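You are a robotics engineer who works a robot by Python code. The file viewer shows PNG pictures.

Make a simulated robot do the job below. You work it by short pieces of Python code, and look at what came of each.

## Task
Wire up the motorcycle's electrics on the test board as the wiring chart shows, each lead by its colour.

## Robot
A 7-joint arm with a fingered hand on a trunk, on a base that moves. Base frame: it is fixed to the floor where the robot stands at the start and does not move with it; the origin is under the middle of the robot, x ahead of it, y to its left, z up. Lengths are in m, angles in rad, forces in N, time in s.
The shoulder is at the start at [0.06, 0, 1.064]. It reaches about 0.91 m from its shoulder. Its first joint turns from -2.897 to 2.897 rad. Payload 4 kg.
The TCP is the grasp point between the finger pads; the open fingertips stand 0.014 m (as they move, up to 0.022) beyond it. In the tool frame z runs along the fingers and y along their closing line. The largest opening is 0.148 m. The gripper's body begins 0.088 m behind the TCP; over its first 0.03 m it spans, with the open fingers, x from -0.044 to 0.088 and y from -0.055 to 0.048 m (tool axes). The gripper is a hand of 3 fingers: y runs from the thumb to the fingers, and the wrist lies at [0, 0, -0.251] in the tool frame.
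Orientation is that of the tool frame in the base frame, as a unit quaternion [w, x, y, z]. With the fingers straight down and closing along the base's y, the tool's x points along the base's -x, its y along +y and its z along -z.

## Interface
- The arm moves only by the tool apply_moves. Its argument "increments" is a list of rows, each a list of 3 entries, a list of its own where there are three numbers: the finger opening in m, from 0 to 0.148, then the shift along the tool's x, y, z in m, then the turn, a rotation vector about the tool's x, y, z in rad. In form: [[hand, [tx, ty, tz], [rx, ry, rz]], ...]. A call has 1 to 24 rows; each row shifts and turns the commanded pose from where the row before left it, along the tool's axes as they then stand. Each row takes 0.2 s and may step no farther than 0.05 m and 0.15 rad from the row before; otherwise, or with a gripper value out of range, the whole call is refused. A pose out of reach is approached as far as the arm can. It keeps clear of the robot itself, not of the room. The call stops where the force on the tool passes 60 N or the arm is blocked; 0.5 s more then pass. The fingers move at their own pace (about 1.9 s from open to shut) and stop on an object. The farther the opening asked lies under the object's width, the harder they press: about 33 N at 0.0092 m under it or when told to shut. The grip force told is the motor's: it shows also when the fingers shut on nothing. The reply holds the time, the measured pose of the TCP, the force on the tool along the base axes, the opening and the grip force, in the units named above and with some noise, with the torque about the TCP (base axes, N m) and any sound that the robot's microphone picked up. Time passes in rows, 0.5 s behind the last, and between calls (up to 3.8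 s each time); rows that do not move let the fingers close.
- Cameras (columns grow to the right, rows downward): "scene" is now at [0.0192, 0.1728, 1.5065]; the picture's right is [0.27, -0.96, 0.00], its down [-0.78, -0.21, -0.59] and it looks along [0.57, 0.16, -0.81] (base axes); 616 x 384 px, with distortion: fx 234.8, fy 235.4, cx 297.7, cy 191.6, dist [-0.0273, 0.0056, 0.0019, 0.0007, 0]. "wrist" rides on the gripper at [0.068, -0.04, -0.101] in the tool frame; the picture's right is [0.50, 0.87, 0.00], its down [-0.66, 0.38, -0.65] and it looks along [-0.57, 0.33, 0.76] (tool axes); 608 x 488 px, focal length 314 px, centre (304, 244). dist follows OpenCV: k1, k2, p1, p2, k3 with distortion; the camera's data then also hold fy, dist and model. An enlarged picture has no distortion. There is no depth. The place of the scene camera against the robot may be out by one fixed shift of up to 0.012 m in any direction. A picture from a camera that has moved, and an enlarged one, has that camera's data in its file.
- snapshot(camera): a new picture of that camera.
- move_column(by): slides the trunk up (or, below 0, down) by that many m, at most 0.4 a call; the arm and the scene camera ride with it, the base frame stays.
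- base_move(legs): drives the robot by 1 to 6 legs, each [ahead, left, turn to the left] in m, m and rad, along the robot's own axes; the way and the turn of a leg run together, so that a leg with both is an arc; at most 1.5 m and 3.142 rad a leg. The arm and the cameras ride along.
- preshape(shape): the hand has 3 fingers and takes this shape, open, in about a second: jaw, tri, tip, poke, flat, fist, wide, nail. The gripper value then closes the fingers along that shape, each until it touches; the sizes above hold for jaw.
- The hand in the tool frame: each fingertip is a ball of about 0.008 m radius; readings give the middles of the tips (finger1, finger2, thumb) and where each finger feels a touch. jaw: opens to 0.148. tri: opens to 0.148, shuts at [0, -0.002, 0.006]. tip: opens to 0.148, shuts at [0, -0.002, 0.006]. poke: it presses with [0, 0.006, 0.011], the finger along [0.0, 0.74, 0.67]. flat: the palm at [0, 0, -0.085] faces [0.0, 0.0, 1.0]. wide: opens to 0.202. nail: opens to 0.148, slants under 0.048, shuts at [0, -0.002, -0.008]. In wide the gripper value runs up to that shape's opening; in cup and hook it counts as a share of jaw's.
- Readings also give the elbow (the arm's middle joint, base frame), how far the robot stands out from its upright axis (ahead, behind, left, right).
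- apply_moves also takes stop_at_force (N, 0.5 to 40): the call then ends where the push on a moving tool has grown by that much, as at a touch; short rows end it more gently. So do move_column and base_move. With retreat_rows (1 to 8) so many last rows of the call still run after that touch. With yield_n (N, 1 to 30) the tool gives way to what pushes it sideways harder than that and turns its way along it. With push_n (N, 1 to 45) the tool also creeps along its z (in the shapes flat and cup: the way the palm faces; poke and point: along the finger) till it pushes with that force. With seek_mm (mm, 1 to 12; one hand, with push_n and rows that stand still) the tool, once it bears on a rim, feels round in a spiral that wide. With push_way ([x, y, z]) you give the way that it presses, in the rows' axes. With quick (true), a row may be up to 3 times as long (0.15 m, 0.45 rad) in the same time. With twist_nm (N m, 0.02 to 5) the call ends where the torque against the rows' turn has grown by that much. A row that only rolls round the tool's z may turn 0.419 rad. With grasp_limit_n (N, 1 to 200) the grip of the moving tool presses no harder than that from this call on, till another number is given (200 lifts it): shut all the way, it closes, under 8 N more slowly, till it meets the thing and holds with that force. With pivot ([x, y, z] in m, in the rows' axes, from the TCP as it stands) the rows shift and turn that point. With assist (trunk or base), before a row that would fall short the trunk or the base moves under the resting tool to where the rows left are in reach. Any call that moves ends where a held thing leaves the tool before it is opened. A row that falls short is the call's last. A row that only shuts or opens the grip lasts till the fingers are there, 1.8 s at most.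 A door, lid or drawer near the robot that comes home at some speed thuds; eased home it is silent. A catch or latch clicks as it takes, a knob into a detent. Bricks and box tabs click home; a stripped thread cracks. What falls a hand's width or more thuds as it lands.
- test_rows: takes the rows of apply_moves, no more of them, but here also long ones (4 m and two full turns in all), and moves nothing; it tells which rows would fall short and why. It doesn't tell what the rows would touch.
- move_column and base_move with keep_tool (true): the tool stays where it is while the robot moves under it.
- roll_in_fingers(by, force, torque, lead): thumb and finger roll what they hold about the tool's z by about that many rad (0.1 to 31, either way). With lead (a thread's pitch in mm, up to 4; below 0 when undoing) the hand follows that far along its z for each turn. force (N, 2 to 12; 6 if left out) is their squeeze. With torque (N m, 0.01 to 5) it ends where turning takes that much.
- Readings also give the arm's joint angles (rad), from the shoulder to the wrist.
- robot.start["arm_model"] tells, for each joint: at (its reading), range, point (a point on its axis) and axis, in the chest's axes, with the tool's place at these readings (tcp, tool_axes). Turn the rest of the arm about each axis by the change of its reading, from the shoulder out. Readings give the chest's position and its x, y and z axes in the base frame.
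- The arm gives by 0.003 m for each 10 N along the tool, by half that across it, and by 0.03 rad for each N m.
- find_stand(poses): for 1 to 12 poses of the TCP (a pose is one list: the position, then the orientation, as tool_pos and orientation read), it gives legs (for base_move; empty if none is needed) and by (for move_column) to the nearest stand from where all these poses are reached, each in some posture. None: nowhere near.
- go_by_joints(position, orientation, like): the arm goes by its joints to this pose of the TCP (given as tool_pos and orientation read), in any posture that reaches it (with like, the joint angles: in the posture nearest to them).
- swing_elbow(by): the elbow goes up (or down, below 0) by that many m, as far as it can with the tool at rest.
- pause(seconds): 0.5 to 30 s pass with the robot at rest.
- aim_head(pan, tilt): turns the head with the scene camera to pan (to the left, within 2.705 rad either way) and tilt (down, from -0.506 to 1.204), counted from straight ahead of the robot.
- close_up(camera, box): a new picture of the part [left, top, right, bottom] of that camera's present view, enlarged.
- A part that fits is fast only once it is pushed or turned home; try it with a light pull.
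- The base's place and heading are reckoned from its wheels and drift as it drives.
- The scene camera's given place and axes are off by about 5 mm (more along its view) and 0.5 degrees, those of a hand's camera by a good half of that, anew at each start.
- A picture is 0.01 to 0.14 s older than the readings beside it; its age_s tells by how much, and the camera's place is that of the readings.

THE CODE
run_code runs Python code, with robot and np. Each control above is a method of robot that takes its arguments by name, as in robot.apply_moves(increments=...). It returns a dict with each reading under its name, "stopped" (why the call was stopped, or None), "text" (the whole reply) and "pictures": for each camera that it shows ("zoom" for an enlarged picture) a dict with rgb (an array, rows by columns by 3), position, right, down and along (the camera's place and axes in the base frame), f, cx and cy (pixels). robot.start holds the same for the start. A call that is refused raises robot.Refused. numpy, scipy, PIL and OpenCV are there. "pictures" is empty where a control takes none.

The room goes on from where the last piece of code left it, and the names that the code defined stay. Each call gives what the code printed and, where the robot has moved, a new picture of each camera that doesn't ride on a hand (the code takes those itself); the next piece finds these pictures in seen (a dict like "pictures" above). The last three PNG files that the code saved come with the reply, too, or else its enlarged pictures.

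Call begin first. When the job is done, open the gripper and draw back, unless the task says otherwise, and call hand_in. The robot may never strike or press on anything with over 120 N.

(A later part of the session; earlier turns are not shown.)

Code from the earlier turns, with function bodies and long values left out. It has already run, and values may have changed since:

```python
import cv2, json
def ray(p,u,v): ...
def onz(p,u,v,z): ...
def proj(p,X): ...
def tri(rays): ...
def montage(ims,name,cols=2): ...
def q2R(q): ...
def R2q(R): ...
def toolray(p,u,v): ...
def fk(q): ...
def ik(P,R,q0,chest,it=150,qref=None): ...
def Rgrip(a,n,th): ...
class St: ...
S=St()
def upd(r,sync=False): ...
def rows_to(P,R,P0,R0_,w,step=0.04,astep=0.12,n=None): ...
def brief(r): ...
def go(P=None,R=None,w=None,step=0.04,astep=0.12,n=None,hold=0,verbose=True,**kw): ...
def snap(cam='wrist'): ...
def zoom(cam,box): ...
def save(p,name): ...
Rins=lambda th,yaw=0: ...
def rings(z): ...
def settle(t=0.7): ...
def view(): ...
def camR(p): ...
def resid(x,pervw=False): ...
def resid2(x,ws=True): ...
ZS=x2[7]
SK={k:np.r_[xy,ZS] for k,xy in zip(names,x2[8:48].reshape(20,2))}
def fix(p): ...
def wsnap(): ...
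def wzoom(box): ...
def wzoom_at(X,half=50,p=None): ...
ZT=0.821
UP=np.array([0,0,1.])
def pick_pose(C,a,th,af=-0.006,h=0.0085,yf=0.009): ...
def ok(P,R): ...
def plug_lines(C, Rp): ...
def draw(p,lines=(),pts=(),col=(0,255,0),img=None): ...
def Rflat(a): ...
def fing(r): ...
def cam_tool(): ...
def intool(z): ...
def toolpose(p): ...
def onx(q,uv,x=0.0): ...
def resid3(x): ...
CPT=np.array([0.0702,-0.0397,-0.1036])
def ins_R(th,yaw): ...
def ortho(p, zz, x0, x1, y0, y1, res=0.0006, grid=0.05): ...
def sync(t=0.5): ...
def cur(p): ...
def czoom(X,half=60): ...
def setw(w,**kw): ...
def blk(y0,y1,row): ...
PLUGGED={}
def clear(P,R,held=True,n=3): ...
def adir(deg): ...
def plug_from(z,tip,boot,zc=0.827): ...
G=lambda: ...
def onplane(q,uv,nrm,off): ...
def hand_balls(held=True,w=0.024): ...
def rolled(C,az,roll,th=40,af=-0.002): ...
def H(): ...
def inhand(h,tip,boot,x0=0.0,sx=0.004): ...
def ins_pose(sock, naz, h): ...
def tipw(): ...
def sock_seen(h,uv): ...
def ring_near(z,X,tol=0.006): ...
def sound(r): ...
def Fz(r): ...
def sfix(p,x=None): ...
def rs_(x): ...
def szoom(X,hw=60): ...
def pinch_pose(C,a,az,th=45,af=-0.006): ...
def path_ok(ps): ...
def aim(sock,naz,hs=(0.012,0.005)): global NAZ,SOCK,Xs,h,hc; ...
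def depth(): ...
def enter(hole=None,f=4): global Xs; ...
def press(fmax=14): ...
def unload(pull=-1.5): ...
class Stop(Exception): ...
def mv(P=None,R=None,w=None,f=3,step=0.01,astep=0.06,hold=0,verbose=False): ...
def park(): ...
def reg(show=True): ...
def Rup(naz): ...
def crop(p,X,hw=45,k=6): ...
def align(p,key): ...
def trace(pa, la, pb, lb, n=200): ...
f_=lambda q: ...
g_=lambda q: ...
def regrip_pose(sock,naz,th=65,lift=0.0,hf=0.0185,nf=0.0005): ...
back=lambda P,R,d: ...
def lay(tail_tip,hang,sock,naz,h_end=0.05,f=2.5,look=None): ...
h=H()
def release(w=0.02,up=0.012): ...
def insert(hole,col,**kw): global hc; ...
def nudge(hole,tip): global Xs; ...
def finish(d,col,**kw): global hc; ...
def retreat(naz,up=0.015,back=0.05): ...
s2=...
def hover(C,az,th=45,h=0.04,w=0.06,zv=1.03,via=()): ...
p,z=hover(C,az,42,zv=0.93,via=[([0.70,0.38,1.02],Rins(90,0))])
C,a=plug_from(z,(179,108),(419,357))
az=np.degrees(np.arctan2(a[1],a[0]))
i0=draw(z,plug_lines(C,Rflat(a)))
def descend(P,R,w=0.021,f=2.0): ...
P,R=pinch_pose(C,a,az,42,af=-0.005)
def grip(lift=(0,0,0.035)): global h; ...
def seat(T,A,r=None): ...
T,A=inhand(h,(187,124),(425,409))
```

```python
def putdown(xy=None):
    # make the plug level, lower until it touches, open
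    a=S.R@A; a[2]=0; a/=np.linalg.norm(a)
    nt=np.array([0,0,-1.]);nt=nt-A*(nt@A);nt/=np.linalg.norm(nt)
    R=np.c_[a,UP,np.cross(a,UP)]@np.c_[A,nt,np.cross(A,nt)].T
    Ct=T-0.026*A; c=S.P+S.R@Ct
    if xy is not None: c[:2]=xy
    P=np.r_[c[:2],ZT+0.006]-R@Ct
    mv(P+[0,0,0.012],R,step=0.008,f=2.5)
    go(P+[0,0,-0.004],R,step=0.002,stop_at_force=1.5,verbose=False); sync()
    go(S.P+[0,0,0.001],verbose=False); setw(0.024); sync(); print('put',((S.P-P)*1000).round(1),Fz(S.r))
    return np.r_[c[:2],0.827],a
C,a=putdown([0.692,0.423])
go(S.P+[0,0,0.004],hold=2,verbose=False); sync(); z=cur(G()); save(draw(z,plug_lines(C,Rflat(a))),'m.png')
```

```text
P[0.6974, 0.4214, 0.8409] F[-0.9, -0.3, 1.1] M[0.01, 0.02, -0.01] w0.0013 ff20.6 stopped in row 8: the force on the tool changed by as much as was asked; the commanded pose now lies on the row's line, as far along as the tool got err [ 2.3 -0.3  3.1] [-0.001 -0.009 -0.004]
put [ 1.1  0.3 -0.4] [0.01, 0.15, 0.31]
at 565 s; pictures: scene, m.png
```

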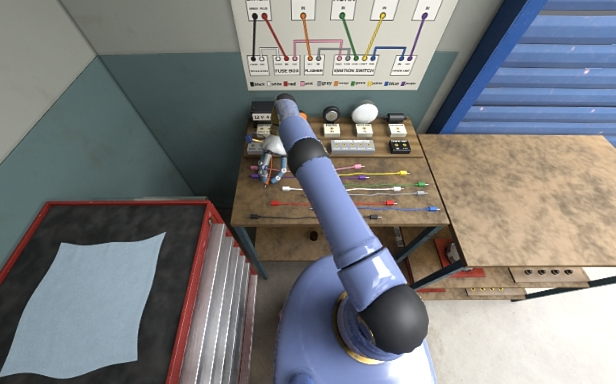

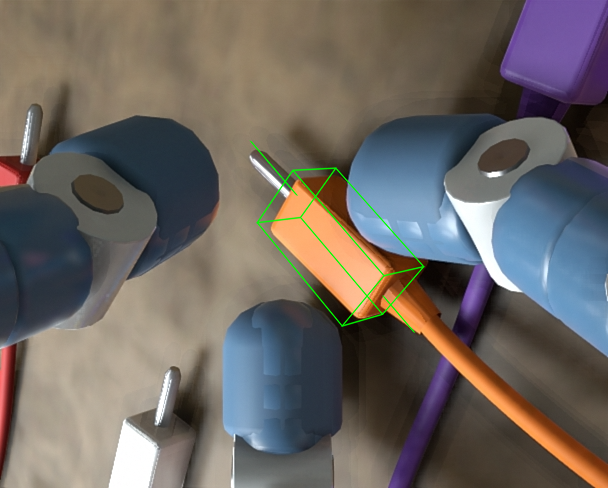

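```python
def descend(P,R,w=0.021,f=3.0,h0=0.012):
    setw(w); mv(P+[0,0,h0],R,step=0.01,hold=2,f=2.5)
    r=go(P+[0,0,-0.005],R,step=0.002,stop_at_force=f,verbose=False)
    sync(); print('down',((S.P-P)*1000).round(1),Fz(S.r),S.r.get('touch'))
def grip(lift=(0,0,0.035),w1=0.015):
    global h
    r=setw(w1,grasp_limit_n=8); r=go(hold=2,verbose=False); print(fing(r))
    mv(S.P+np.array(lift),step=0.005,f=8)
    r=setw(0.0,grasp_limit_n=10); r=go(w=0.0,hold=4,grasp_limit_n=20,verbose=False); print(fing(r))
    p=sync(); h=H(); montage([h['rgb'],p['rgb']],'m.png')
C,a=plug_from(z,(253,153),(428,324)); az=np.degrees(np.arctan2(a[1],a[0]))
P,R=pinch_pose(C,a,az,44,af=-0.0055)
if path_ok([(P+[0,0,0.006],R),(P,R),(P+[0,0,0.03],R)]):
    descend(P,R,h0=0.006); grip((0,0,0.03))
```

```text
plug [0.6937 0.4236 0.827 ] az 164.6 len 0.0451
P[0.6999, 0.4216, 0.8388] F[-1.4, 0.9, 1.3] M[0.07, -0.05, -0.02] w0.0214 ff0.1 stopped in row 6: the force on the tool changed by as much as was asked; the commanded pose now lies on the row's line, as far along as the tool got err [ 3.1 -1.1  3.7] [-0.001  0.005  0.001]
down [ 2.6 -1.2 -1. ] [0.28, 0.13, 1.78] [[0.0121, 0.0125, 0.0154], [-0.0121, 0.0122, 0.0149], None]
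P[0.6998, 0.4216, 0.839] F[-0.15, -0.12, -0.07] M[-0.05, -0.01, 0.0] w0.0162 ff0.1 stopped in row 3: the held thing left the tool; the commanded pose is now the measured one err [ 0.4  0.1 -0.1] [ 0.001  0.002 -0.   ]
w0.0162 ff0.1 tips[[0.0141, 0.008, 0.0055], [-0.0141, 0.0081, 0.0059], [-0.0004, -0.0149, 0.0058]] touch[None, [-0.0099, 0.0118, 0.0151], None]
w0.0000 ff20.0 tips[[0.005, 0.0031, 0.006], [-0.0054, 0.003, 0.0056], [0.0001, -0.0053, 0.0062]] touchNone
at 576 s; pictures: scene, m.png
```

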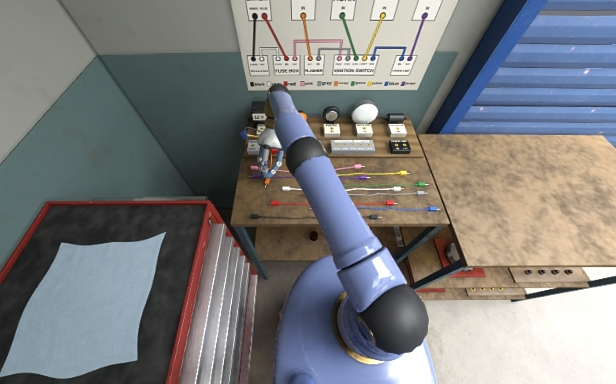

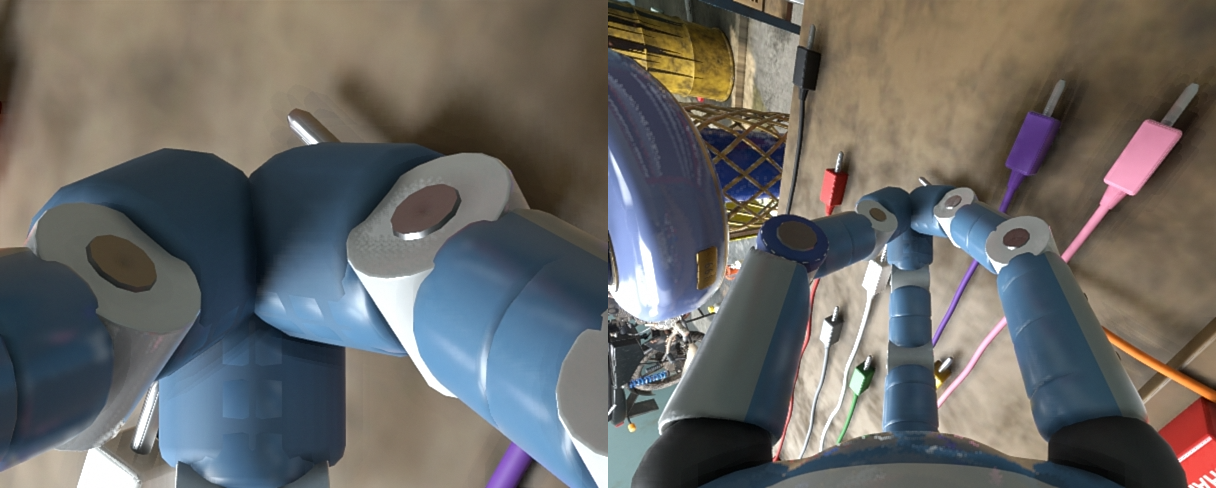

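```python
setw(0.06); sync(); z=czoom(C,70); save(z,'m.png')
```

```text
at 578 s; pictures: scene, m.png
```

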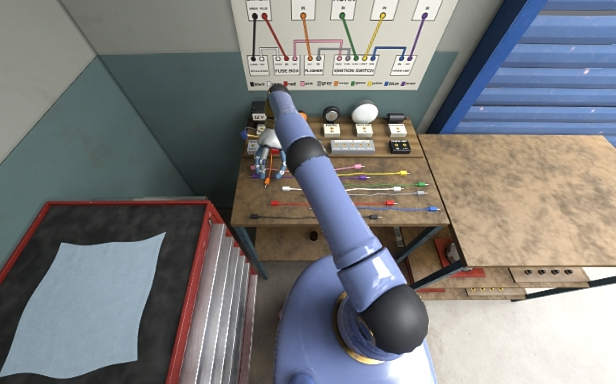

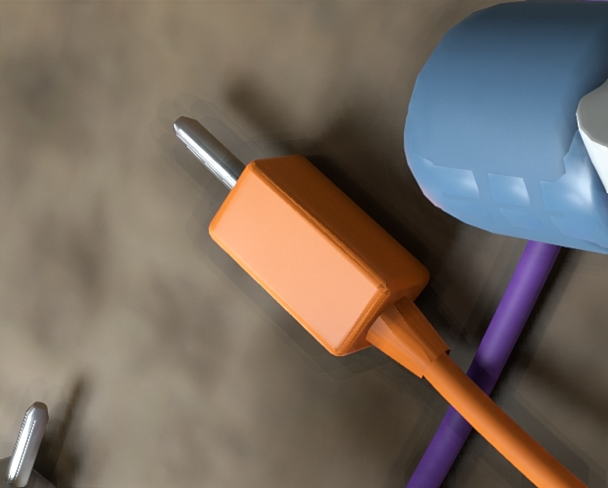

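```python
def descend(P,R,w=0.021,f=3.0,h0=0.012):
    setw(w); mv(P+[0,0,h0],R,step=0.01,hold=1,f=2.5); sync(); mv(P+[0,0,0.006],R,step=0.003,hold=1,f=2.5); sync()
    r=go(P+[0,0,-0.005],R,step=0.002,stop_at_force=f,verbose=False)
    sync(); print('down',((S.P-P)*1000).round(1),Fz(S.r),S.r.get('touch'))
def grip(lift=(0,0,0.035),w1=0.011):
    global h
    r=setw(w1,grasp_limit_n=8); r=go(hold=2,verbose=False); print(fing(r))
    if r['finger_force']<5:
        r=setw(0.006,grasp_limit_n=8); r=go(hold=2,verbose=False); print(fing(r))
    mv(S.P+np.array(lift),step=0.005,f=8)
    r=setw(0.0,grasp_limit_n=10); r=go(w=0.0,hold=4,grasp_limit_n=20,verbose=False); print(fing(r))
    p=sync(); h=H(); montage([h['rgb'],p['rgb']],'m.png')
C,a=plug_from(z,(178,121),(436,364)); az=np.degrees(np.arctan2(a[1],a[0]))
P,R=pinch_pose(C,a,az,44,af=-0.0055)
descend(P,R); grip((0,0,0.03))
```

```text
plug [0.6958 0.4236 0.827 ] az 167.8 len 0.0454
P[0.6989, 0.4226, 0.8394] F[-0.6, -1.1, 1.9] M[0.04, -0.03, -0.03] w0.0207 ff0.1 stopped in row 5: the force on the tool changed by as much as was asked; the commanded pose now lies on the row's line, as far along as the tool got err [-0.1 -0.3  4.3] [0.001 0.003 0.   ]
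down [ 0.4 -0.2 -0.4] [-0.34, -0.8, 2.32] [[0.038, 0.0168, -0.005], None, None]
w0.0116 ff0.0 tips[[0.0131, 0.0071, 0.006], [-0.0131, 0.0069, 0.0052], [-0.0004, -0.0138, 0.0063]] touch[[0.0059, 0.0069, 0.0063], [-0.0057, 0.0073, 0.0062], None]
w0.0102 ff7.9 tips[[0.0121, 0.0021, 0.0055], [-0.0119, 0.0031, 0.0054], [-0.0008, -0.0068, 0.0029]] touch[[0.006, 0.0032, 0.0045], [-0.006, 0.0034, 0.0047], [0.0003, -0.0015, 0.0074]]
w0.0106 ff19.6 tips[[0.0107, 0.0023, 0.0035], [-0.0103, 0.0018, 0.0044], [0.0009, -0.0027, 0.001]] touch[[0.0064, 0.0015, 0.0027], [-0.0052, 0.0012, 0.0057], [-0.0004, -0.0013, 0.0073]]
at 592 s; pictures: scene, m.png
```

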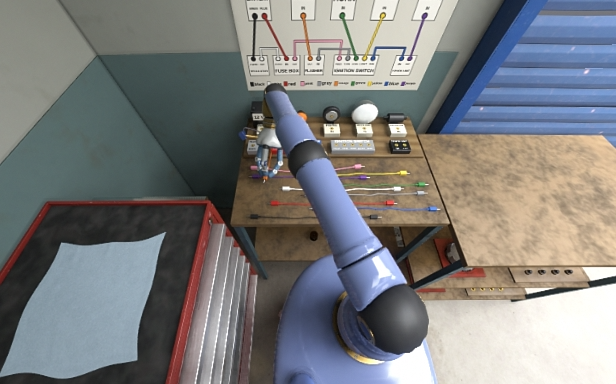

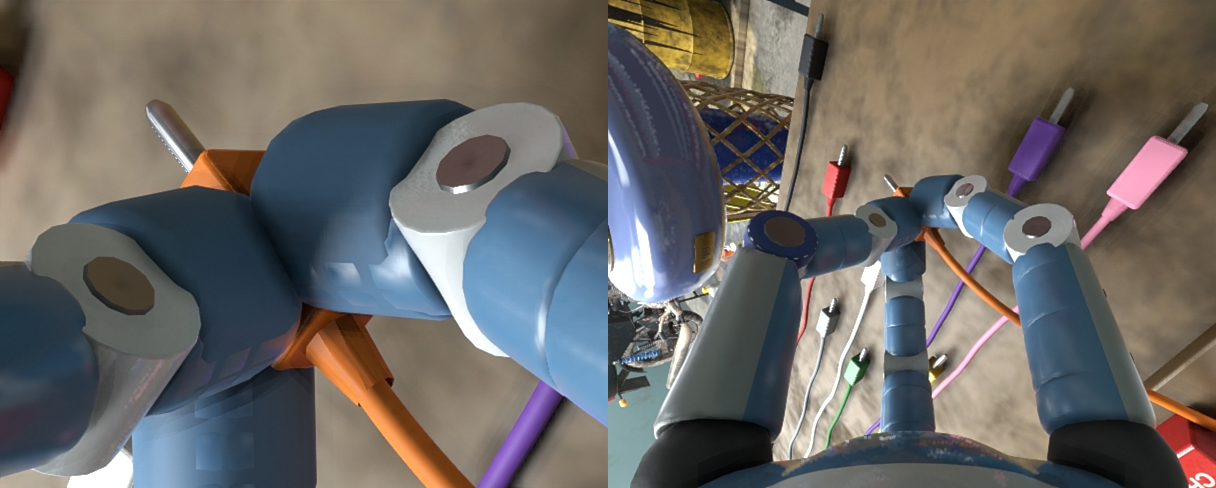

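```python
T,A=inhand(h,(151,103),(375,393)); seat(T,A)
def carry(ps,sock,naz):
    global h
    ps=list(ps)+[ins_pose(SK[sock],naz,0.035)]
    print('clear',clear(*ins_pose(SK[sock],naz,-0.014)))
    if not path_ok(ps+[ins_pose(SK[sock],naz,-0.02)]): return
    try:
        for P,R in ps: mv(P,R,step=0.012,astep=0.06,f=3)
    except Stop as e: print('STOP',e)
    p=sync(); h=H(); s=szoom(SK[sock]+[-0.03,0,0.06],65); print(S.r['joint angles'])
    montage([h['rgb'],p['rgb'],s['rgb']],'m.png')
carry([ins_pose([0.73,0.38,ZS],175,0.07),ins_pose([0.79,0.31,ZS],195,0.06)],'flout',205)
```

```text
tip [ 0.0003 -0.0136  0.032 ] axis [ 0.0102 -0.6357  0.7718] len 0.0456 theta 50.5 skew 0.6 finger behind front 0.0187
f1 behind front 18.0  n 6.0 | f2 behind front 17.2  n 5.5 | th behind front 16.9  n 11.3 | 
clear [('fl', 'th0', 8.2), ('fuse', 'f10', 28.9), ('board', 'th0', 29.1)]
[0.239, 0.565, 0.447, 1.904, -0.134, 0.059, -0.243]
at 606 s; pictures: scene, m.png
```

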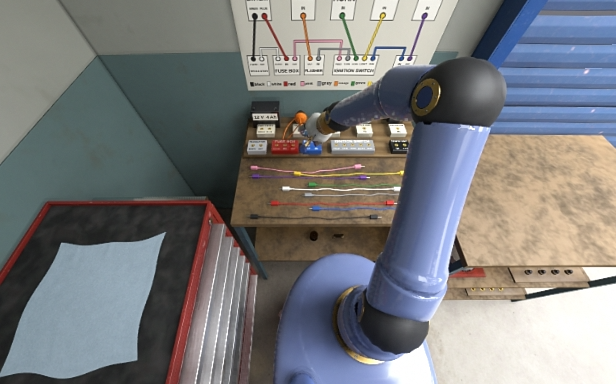

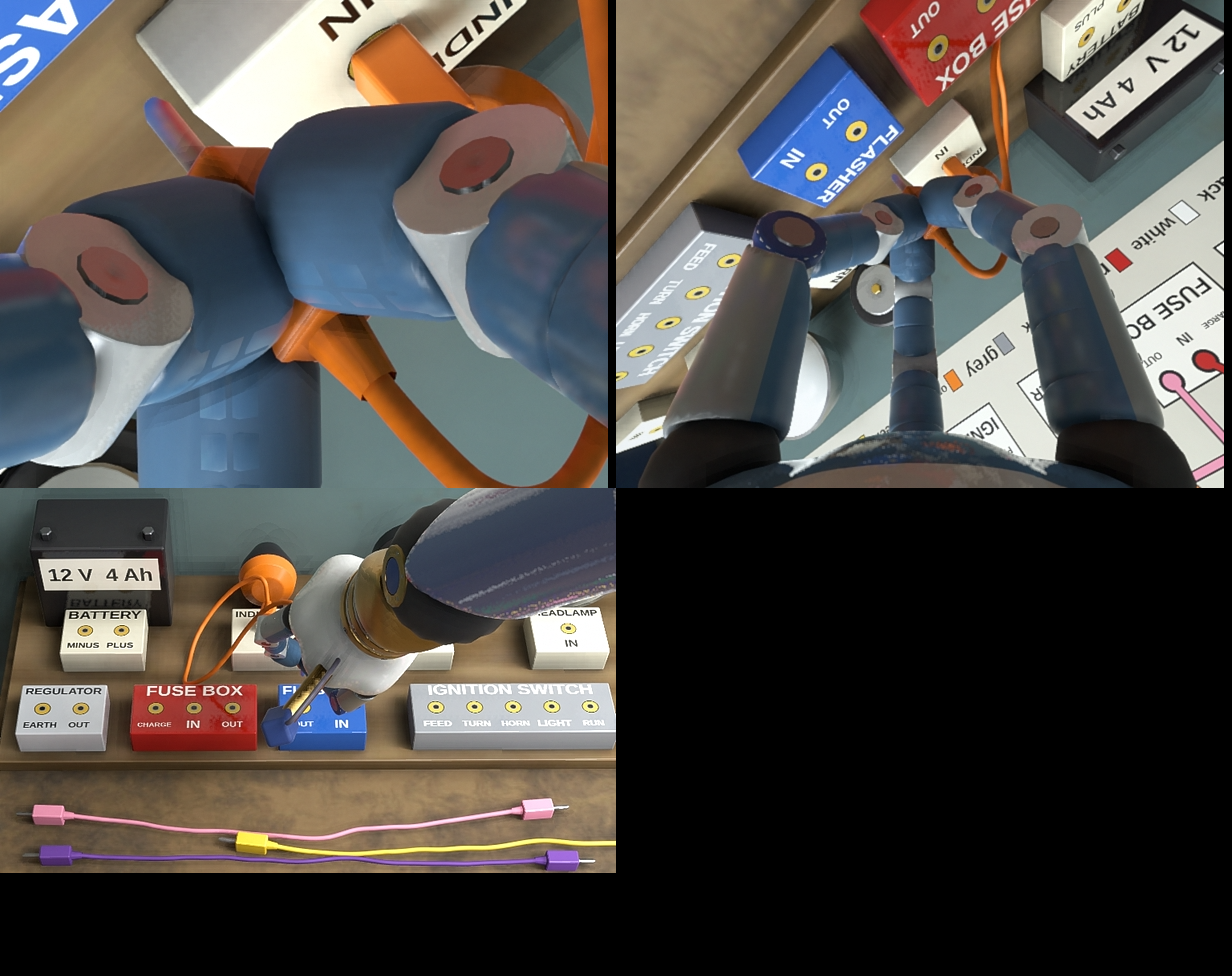

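```python
def inhand2(h,tip,boot):
    T,A=inhand(h,tip,boot); u=T-CPT; u=u-A*(u@A); u/=np.linalg.norm(u); T=T+0.0005*u; seat(T,A); return T,A
T,A=inhand2(h,(150,99),(378,386))
aim('flout',205)
```

```text
tip [ 0.0003 -0.0138  0.0328] axis [ 0.0097 -0.6506  0.7594] len 0.0456 theta 49.4 skew 0.6 finger behind front 0.0194
f1 behind front 18.2  n 6.2 | f2 behind front 19.2  n 5.9 | th behind front 15.6  n 12.6 | 
h 0.012 ring [ 0.2 -0.9  0. ] tip-ring [-0.4 -0.6 12.4]
h 0.005 ring [ 0.2 -0.   0. ] tip-ring [0.2 0.1 4.9]
tip-ring [0.3 0.5 4.8] [ 0.0011  0.0006 -1.    ]
at 610 s; pictures: scene, m.png
```

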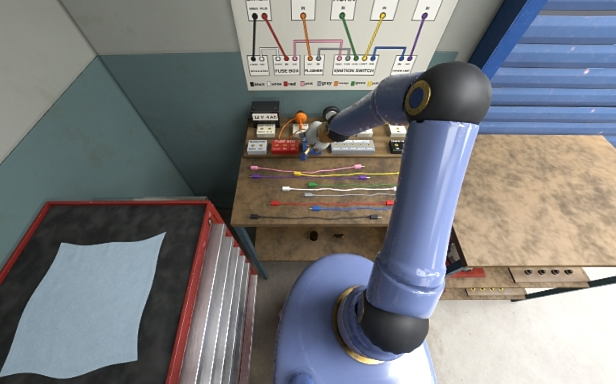

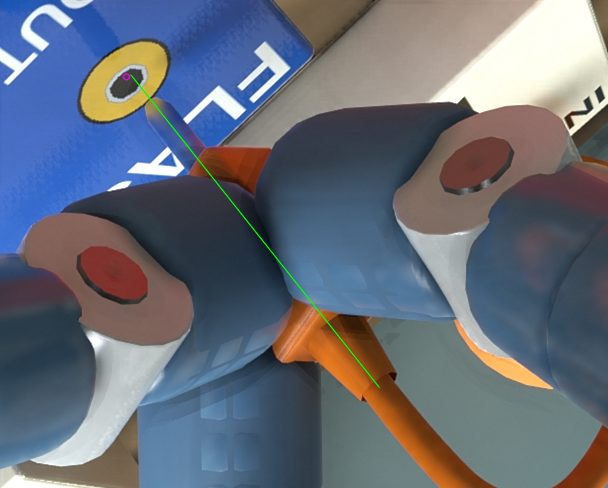

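```python
def release(w=0.021,up=0.012):
    r=setw(w); r=go(hold=1,verbose=False); print('open',Fz(r),r.get('touch'),sound(r)); i1=H()['rgb']
    tgt=S.P+[0,0,up]
    for k in range(2):
        try: r=mv(tgt,step=0.003,f=2); print(sound(r)); break
        except Stop as e:
            print('STOP',e)
            if 'held thing' not in str(e): break
    p=sync(); s=szoom(SK[SOCK]+[-0.02,0,0.06],55)
    montage([i1,p['rgb'],s['rgb']],'m.png')
finish(enter((126,82)),'orange')
```

```text
P[0.8339, 0.2708, 0.8829] F[-0.6, 0.3, -1.3] M[0.04, 0.03, 0.03] w0.0086 ff19.8 stopped in row 9: the force on the tool changed by as much as was asked; the commanded pose now lies on the row's line, as far along as the tool got err [-0.2 -1.4  1.1] [ 0.003  0.    -0.002]
enter depth 4.9 [-1.18, 0.74, -1.03] []
  5.3 [-1.13, 0.51, 2.39] 
  7.2 [-0.79, 0.5, 2.3] 
  7.9 [-1.11, -0.2, 4.78] 
  9.0 [-1.72, -0.13, 6.59] 
  9.4 [-1.17, -0.48, 7.7] 
  10.7 [-1.42, -0.45, 9.65] 
  10.4 [-1.24, 0.32, 10.33] 
  13.3 [-1.07, -0.11, 7.82] 
  13.8 [-1.55, -0.05, 7.68] ['heard: snap']
  15.1 [-1.65, 0.29, 9.75] 
  15.3 [-1.99, -0.2, 11.7] 
pull: depth 13.3 [-1.05, 0.13, -4.6] []
open [1.17, 0.44, 3.27] [None, None, [0.0019, -0.0194, 0.012]] []
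[]
at 639 s; pictures: scene, m.png
```

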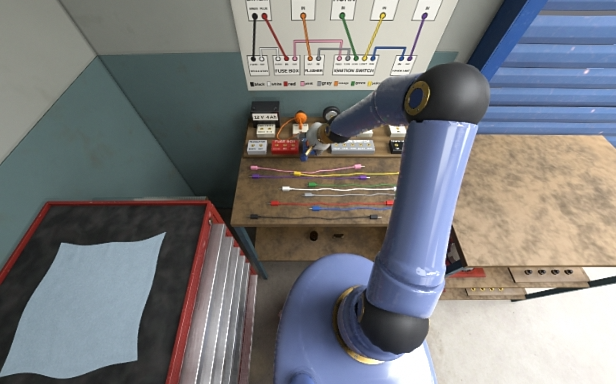

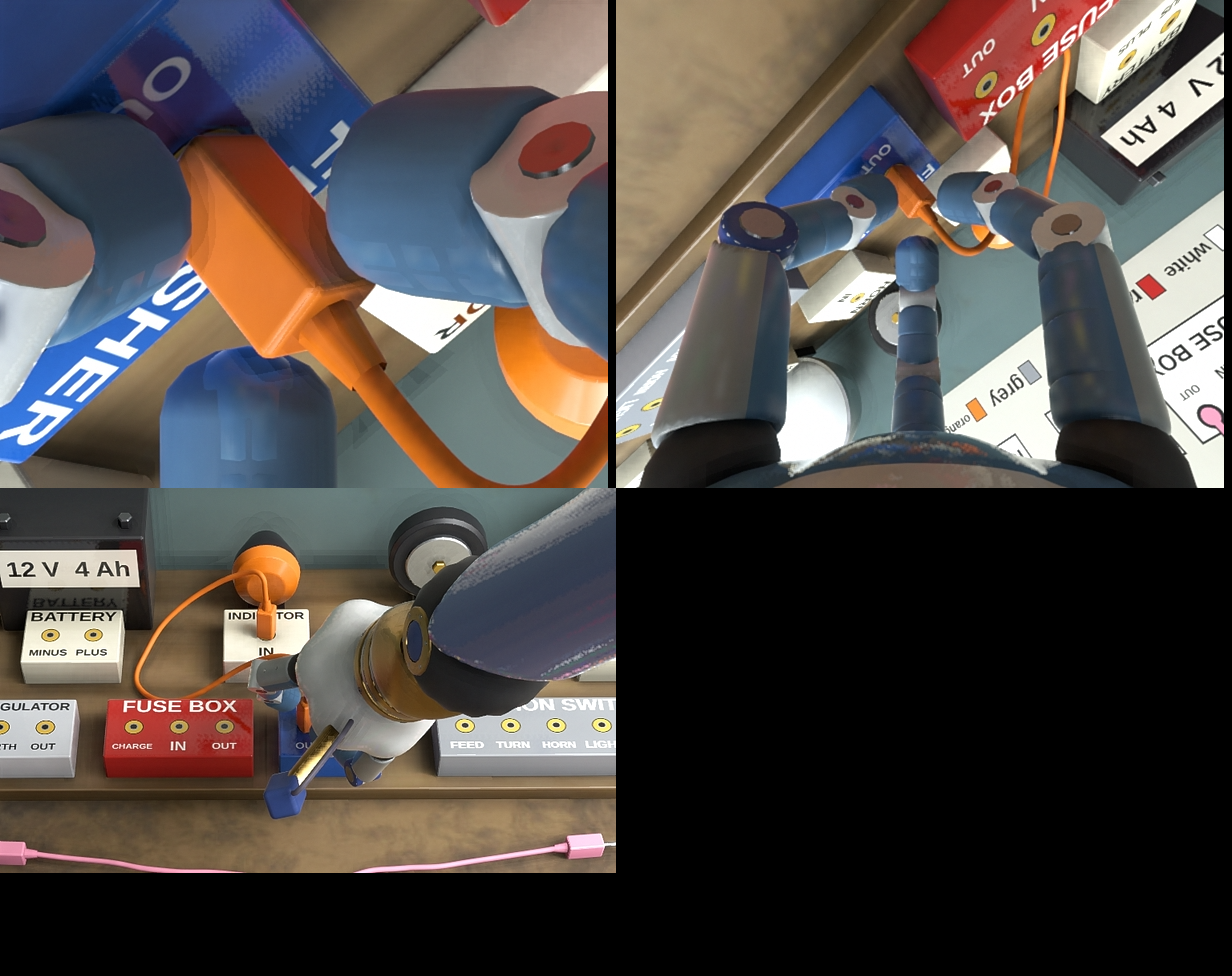

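```python
def unload(pull=-0.8):
    for i in range(12):
        f=Fz(S.r)[2]
        r=go(S.P+[0,0,0.0007 if f<6 else 0.0015],hold=3,verbose=False)
        if Fz(r)[2]<pull: break
    print('pull: depth %.1f'%depth(),Fz(r),sound(r))
def parkR(): mv([0.62,-0.08,1.08],Rins(70,55),step=0.03,astep=0.1,f=4); sync()
def seated(keys,name='c.png'):
    ims=[]
    for k in keys:
        zz=szoom(SK[k],40)
        rr=rings(zz)
        ds=[]
        for u,v,d in rr:
            j=min(SK,key=lambda j:np.hypot(*(proj(zz,SK[j])-[u,v]))); e=np.array([u,v])-proj(zz,SK[j])
            if np.hypot(*e)<10 and j not in PLUGGED: ds.append(e)
        if ds: e=np.median(ds,0); zz=dict(zz); zz['cx']+=e[0]; zz['cy']+=e[1]
        X=SK[k]+[0,0,0.015]; u,v=proj(zz,X); hw=42;kk=3
        q=dict(zz); q['f']=zz['f']*kk; q['cx']=(zz['cx']-(u-hw))*kk; q['cy']=(zz['cy']-(v-hw))*kk; q['rgb']=crop(zz,X,hw,kk)
        im=q['rgb'].copy(); b=proj(q,SK[k]+[0,0,0.032]); cv2.line(im,(int(b[0])+18,int(b[1])),(int(b[0])+40,int(b[1])),(0,255,0),1); cv2.line(im,(int(b[0])-18,int(b[1])),(int(b[0])-40,int(b[1])),(0,255,0),1)
        cv2.putText(im,k,(2,14),0,0.5,(0,255,255),1); ims.append(im)
    montage(ims,name,min(5,len(ims)))
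try:
    retreat(205); parkR(); seated(['ind','flout'])
    s=szoom([0.80,0.16,0.85],88); save(s,'s.png')
except Stop as e: print('STOP',e)
```

```text
at 663 s; pictures: scene, c.png, s.png
```

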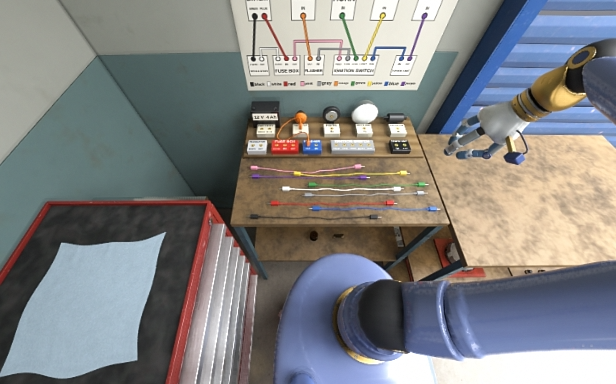

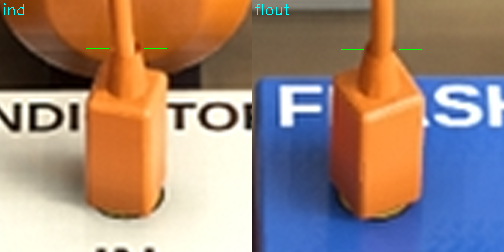

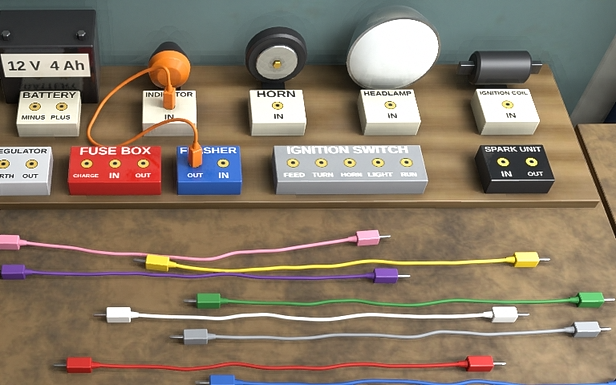

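```python
print(S.r['joint angles'],S.r['elbow'])
C,a=plug_from(s,(551,260),(510,260))
p,z=hover(C,-90,45); print(S.r['elbow'])
```

```text
[1.756, 0.716, 1.525, 1.646, -0.398, 1.335, -1.162] [0.2537, -0.0745, 1.3182]
plug [ 0.7314 -0.0696  0.827 ] az -89.9 len 0.0427
clear [('sp', 'f20', 38.7), ('board', 'f20', 39.7), ('ign', 'f21', 56.4)] [('board', 'f21', 24.7), ('sp', 'f21', 37.8), ('ign', 'f22', 48.2)]
[0.682, 0.929, 0.833, 1.754, -1.529, 1.408, -0.716]
[0.4952, -0.0062, 1.2467]
at 676 s; pictures: scene, m.png
```

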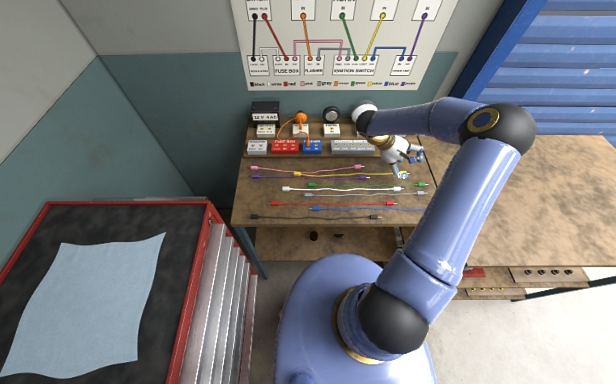

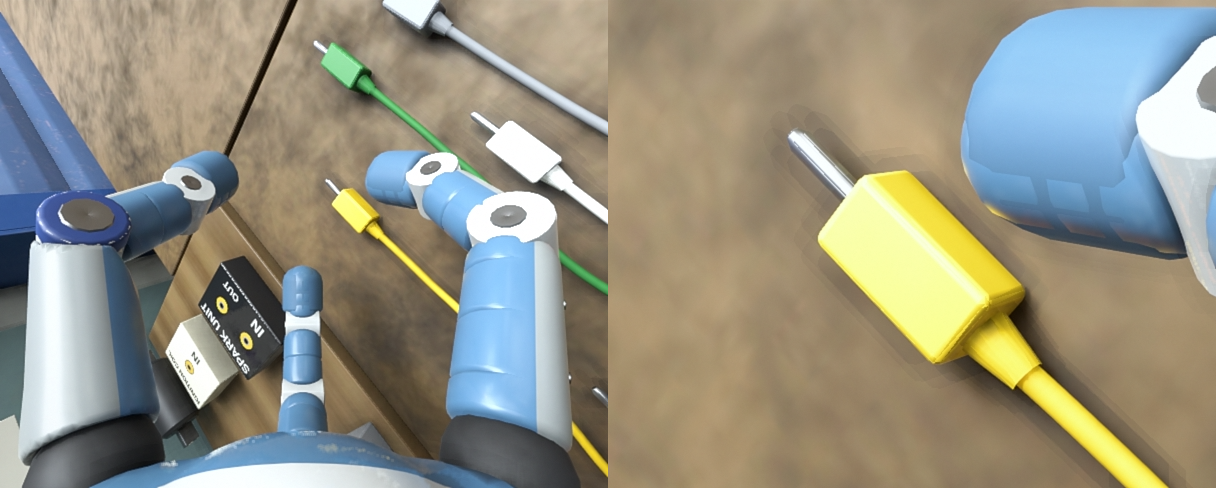

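```python
def pick(tip,boot,th=47,daz=0,af=-0.006,w=0.021,lift=(0,0,0.035),doit=True):
    global C,a,az
    C,a=plug_from(z,tip,boot); az=np.degrees(np.arctan2(a[1],a[0]))
    P,R=pinch_pose(C,a,az+daz,th,af=af); c=clear(P,R,w); print(c)
    if c[0][2]<-1 or not path_ok([(P+[0,0,0.012],R),(P,R),(P+lift,R)]): print('not picked'); return
    try:
        descend(P,R,w)
        if S.P[2]-P[2]>0.0022 or not doit: save(G(),'m.png'); print('too high / not closed'); return
        grip(lift)
    except Stop as e: print('STOP',e); save(G(),'m.png')
pick((185,133),(420,375))
```

```text
plug [ 0.7325 -0.0667  0.827 ] az -89.5 len 0.0453
[('board', 'f21', 23.6), ('sp', 'f21', 39.1), ('ign', 'f22', 45.1)]
P[0.7327, -0.0617, 0.8383] F[0.6, 0.3, 2.1] M[0.02, -0.02, 0.03] w0.0222 ff0.0 stopped in row 6: the force on the tool changed by as much as was asked; the commanded pose now lies on the row's line, as far along as the tool got err [0.2 0.8 3.1] [-0.007 -0.006 -0.002]
down [-0.4  0.5 -0.9] [-0.17, 0.29, 2.41] [[0.0132, 0.0132, 0.0149], [-0.0134, 0.0135, 0.0144], None]
w0.0121 ff0.0 tips[[0.0122, 0.0071, 0.0057], [-0.0129, 0.0061, 0.0056], [-0.0002, -0.0132, 0.0062]] touch[[0.0066, 0.0071, 0.0053], [-0.0061, 0.0072, 0.0065], None]
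w0.0111 ff8.1 tips[[0.0118, 0.0046, 0.0057], [-0.0115, 0.0039, 0.0055], [-0.0001, -0.0061, 0.0027]] touch[[0.0059, 0.0038, 0.0043], [-0.0064, 0.0036, 0.0051], [-0.0002, -0.0026, 0.0076]]
w0.0097 ff20.0 tips[[0.0112, 0.004, 0.0049], [-0.0105, 0.004, 0.0048], [0.0002, -0.0024, 0.001]] touch[[0.0064, 0.0041, 0.0045], [-0.006, 0.0042, 0.005], [0.0009, 0.0002, 0.0061]]
at 691 s; pictures: scene, m.png
```

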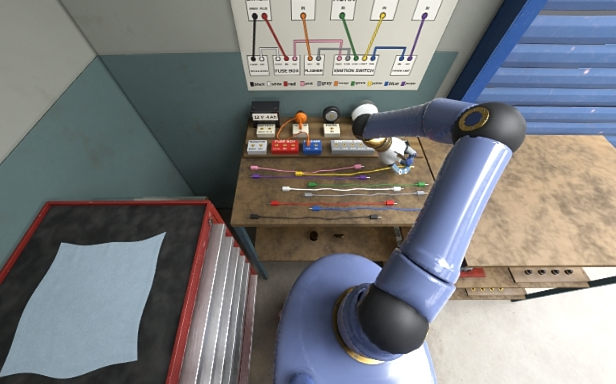

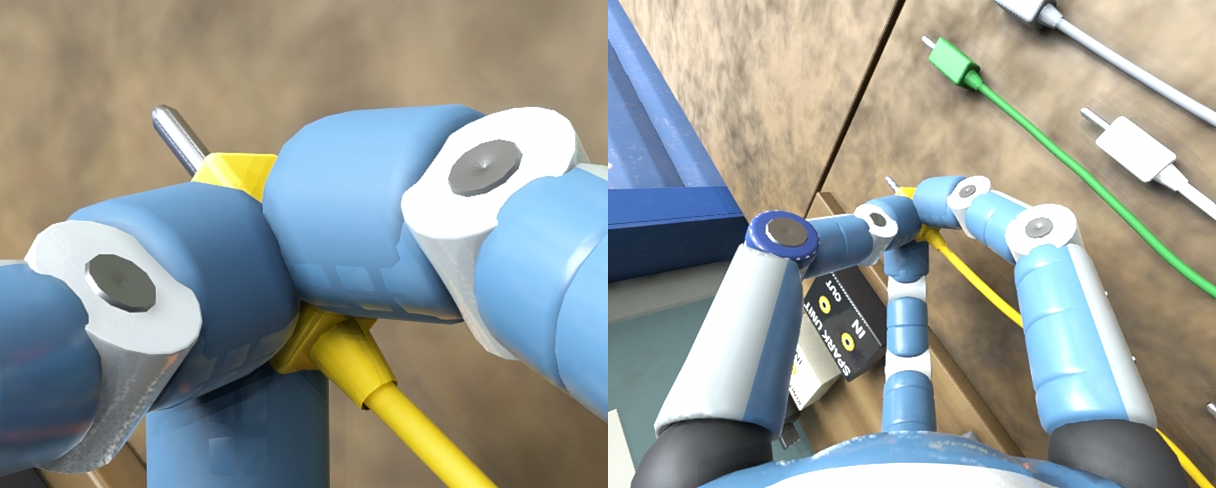

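```python
T,A=inhand2(h,(158,107),(380,394))
def seq(ps,f=3,step=0.012):
    if not path_ok(ps): raise Stop('reach')
    for P,R in ps: mv(P,R,step=step,astep=0.06,f=f)
try:
    seq([ins_pose([0.73,0.01,0.90],265,0),ins_pose([0.73,0.10,1.02],262,0),ins_pose([0.73,0.22,1.10],260,0),ins_pose([0.73,0.275,1.15],260,0),ins_pose([0.73,0.275,1.19],255,0)])
    seq([ins_pose([0.71,0.10,1.19],205,0),ins_pose([0.69,-0.075,1.19],150,0)])
except Stop as e: print('STOP',e)
robot.pause(seconds=2); p=sync(); s=szoom(tipw()+[0,0,-0.2],90); print(S.r['joint angles'])
montage([p['rgb'],s['rgb']],'m.png')
```

```text
tip [ 0.     -0.0126  0.0325] axis [ 0.0015 -0.6251  0.7805] len 0.0456 theta 51.3 skew 0.1 finger behind front 0.0184
f1 behind front 17.9  n 4.7 | f2 behind front 18.0  n 4.8 | th behind front 16.9  n 12.2 | 
[2.405, 0.248, 2.157, 1.749, -0.452, 0.899, 0.398]
at 735 s; pictures: scene, m.png
```

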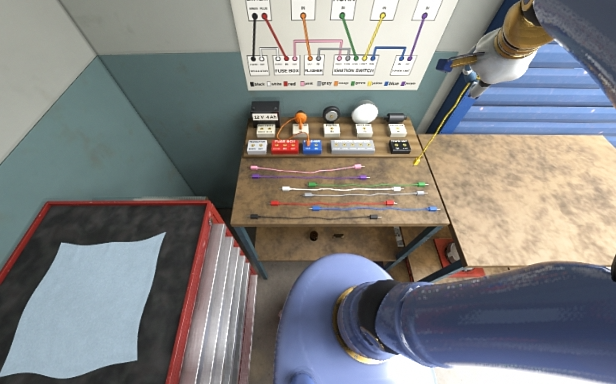

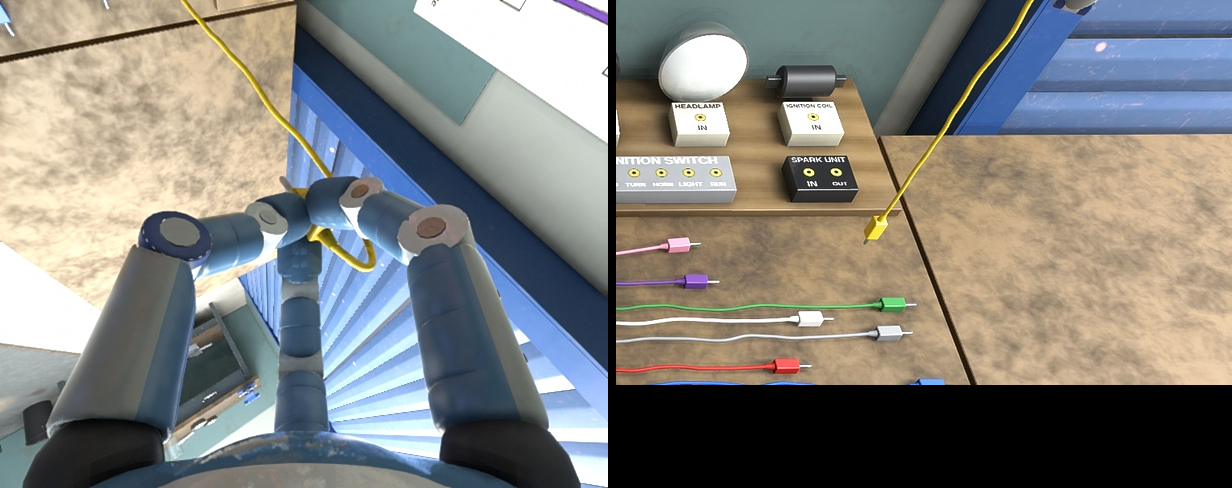

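```python
Xh=onz(s,864-616,243,tipw()[2]-0.306); hang=Xh-tipw(); print(hang,S.r['elbow'])
def lay_path(tail_tip,hang,head,naz):
    G0=np.r_[tail_tip[:2],ZT]; H0=G0-hang; u=adir(head)
    return [ins_pose(H0+[0,0,0.04],naz,0),ins_pose(H0,naz,0)]+[ins_pose(H0+u*a_-UP*b_,naz,0) for a_,b_ in ((0.025,0.02),(0.07,0.075),(0.12,0.14))]
ps=lay_path([0.712,-0.10],hang,65,150)
if path_ok(ps+[ins_pose(SK['head'],150,0.07),ins_pose(SK['head'],150,-0.02)]):
    try:
        seq(ps[:1]); robot.pause(seconds=2); seq(ps[1:],step=0.005); s1=szoom([0.72,-0.07,0.83],35)
        carry([ins_pose(SK['head']+[-0.03,0,0],150,0.09)],'head',150); save(s1,'s.png')
    except Stop as e: print('STOP',e)
```

```text
[ 0.0308 -0.0037 -0.306 ] [0.2306, 0.0881, 1.3956]
clear [('headb', 'th0', 8.1), ('ign', 'th1', 8.8), ('lamp', 'f11', 16.9)]
[2.653, -0.939, 2.269, 1.471, 0.785, 0.417, -0.019]
at 762 s; pictures: scene, m.png, s.png
```

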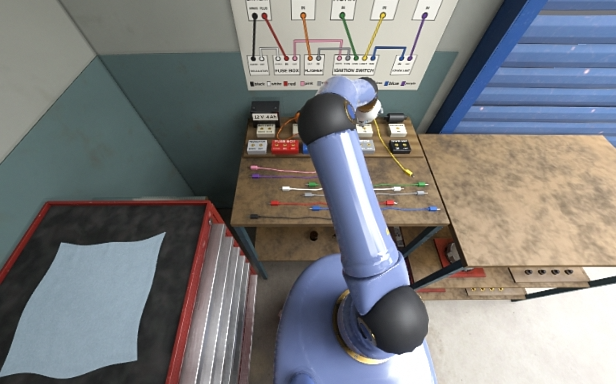

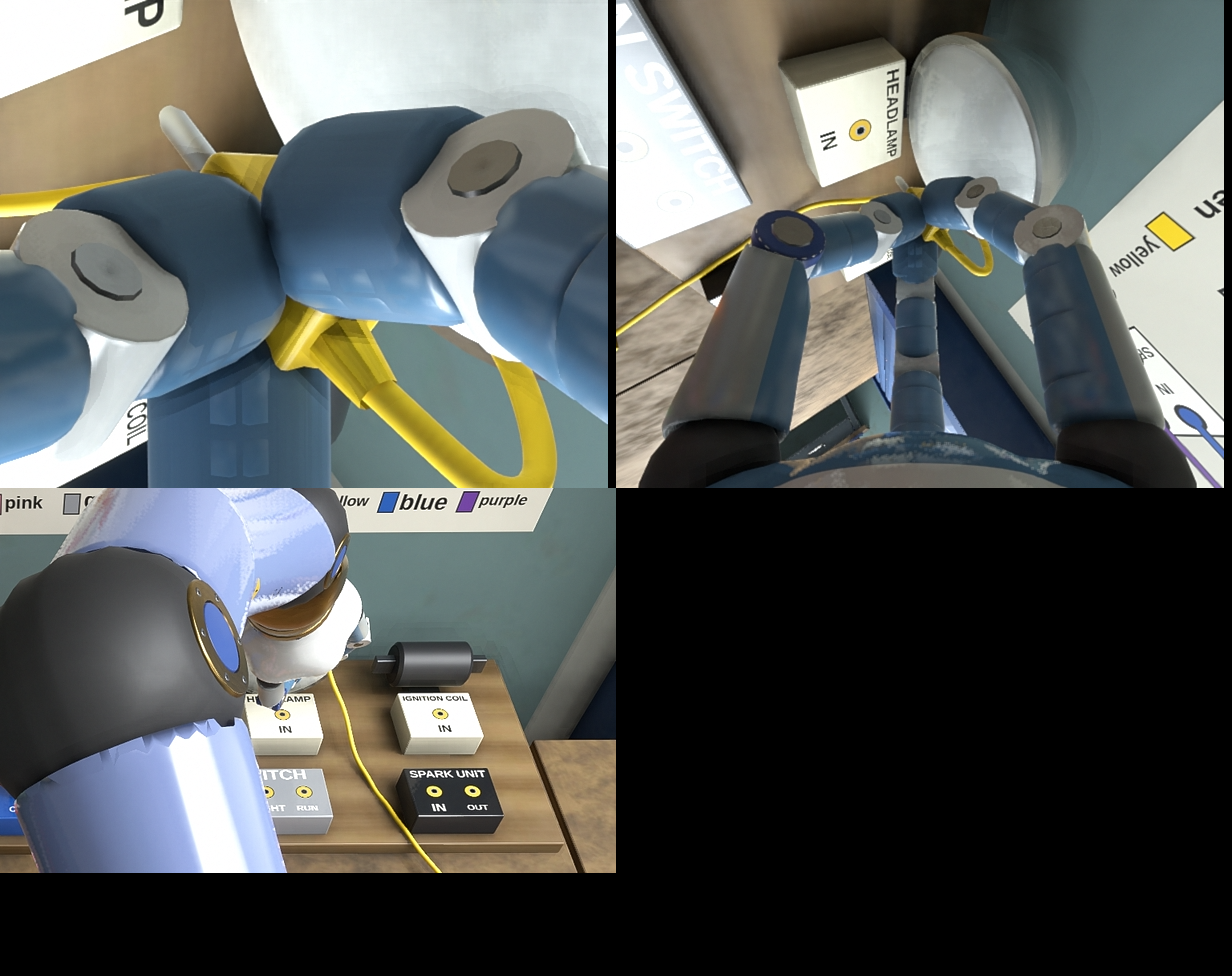

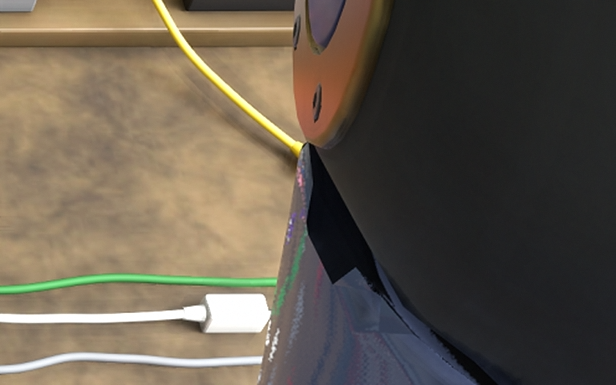

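```python
T,A=inhand2(h,(165,108),(378,394))
aim('head',150)
```

```text
tip [-0.     -0.0116  0.0332] axis [-0.0012 -0.5981  0.8014] len 0.0456 theta 53.3 skew -0.1 finger behind front 0.0186
f1 behind front 18.1  n 5.9 | f2 behind front 18.7  n 5.4 | th behind front 15.3  n 13.7 | 
h 0.012 ring [ 0.1 -0.3  0. ] tip-ring [-0.2 -0.2 11.2]
h 0.005 ring [0.6 0.2 0. ] tip-ring [-0.3 -0.3  5.6]
tip-ring [-1.4  0.3  4.5] [ 0.0038  0.0084 -1.    ]
at 766 s; pictures: scene, m.png
```

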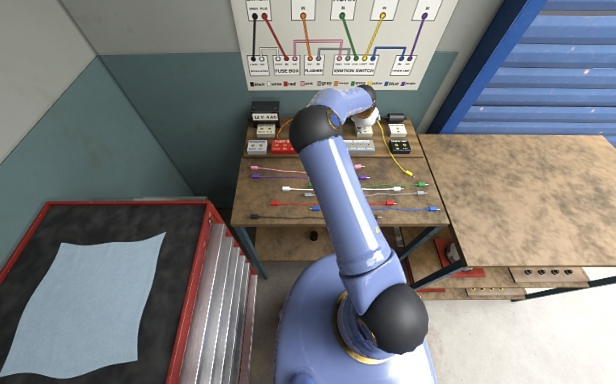

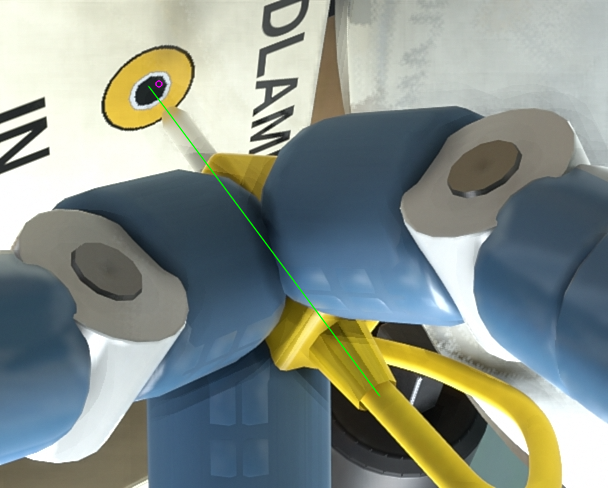

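```python
finish(enter((150,90)),'yellow')
```

```text
enter depth 4.0 [-0.68, 0.02, 3.14] []
  4.1 [-0.76, -0.08, 4.21] 
  7.1 [-0.28, 0.22, 3.04] 
  8.0 [-0.41, 0.26, 5.81] 
  7.7 [-1.2, -0.42, 6.89] 
  8.1 [-0.2, -0.1, 8.16] 
  9.4 [-0.31, -0.15, 9.89] 
  9.9 [-0.39, -0.15, 11.7] 
  13.4 [-0.9, -0.32, 8.7] ['heard: snap']
  13.6 [-0.37, -0.24, 9.08] 
  14.1 [-0.64, -0.15, 11.59] 
pull: depth 14.2 [0.04, -0.74, -0.85] []
open [1.07, -0.45, 3.41] [None, None, [0.0008, -0.0174, 0.0135]] []
[]
at 789 s; pictures: scene, m.png
```

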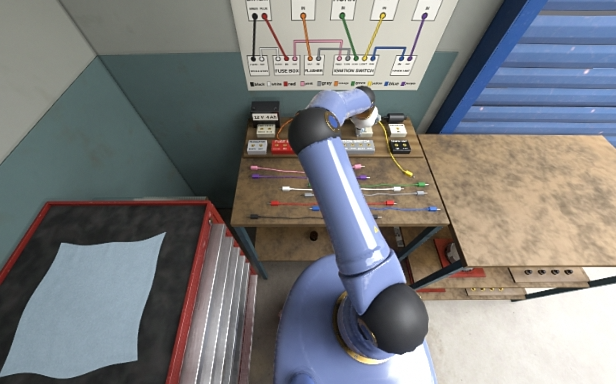

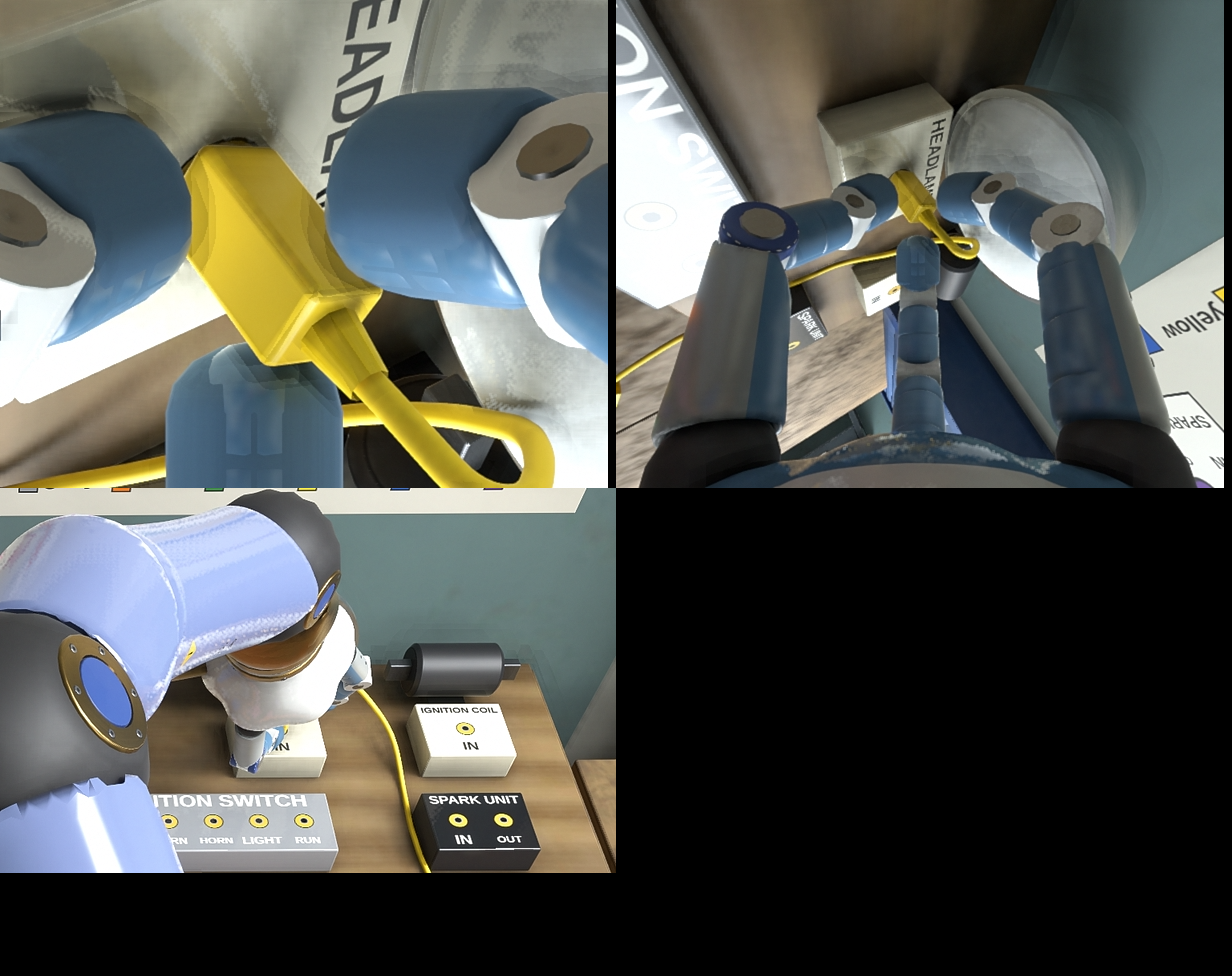

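```python
def reset_arm(P=(0.58,0.05,1.15),R=None):
    R=Rins(75,30) if R is None else R
    q,e=ik(np.array(P),R,[0.2,0.2,0.0,1.8,0,1.0,-0.7],np.array(S.r['chest position']))
    r=robot.go_by_joints(position=[float(x) for x in P],orientation=R2q(R),like=[float(x) for x in q]); upd(r,True); print(r['stopped'],r['joint angles']); sync()
try:
    retreat(150); mv([0.66,0.08,1.15],Rins(75,10),step=0.03,astep=0.1,f=4); print(S.r['joint angles'])
    reset_arm()
    s=szoom([0.80,-0.02,0.85],55); save(s,'s.png')
except Stop as e: print('STOP',e)
```

```text
[1.763, -0.22, 1.321, 1.749, 0.377, 1.237, -0.672]
None [0.351, -0.182, -0.099, 1.89, 0.208, 1.285, -1.007]
at 811 s; pictures: scene, s.png
```

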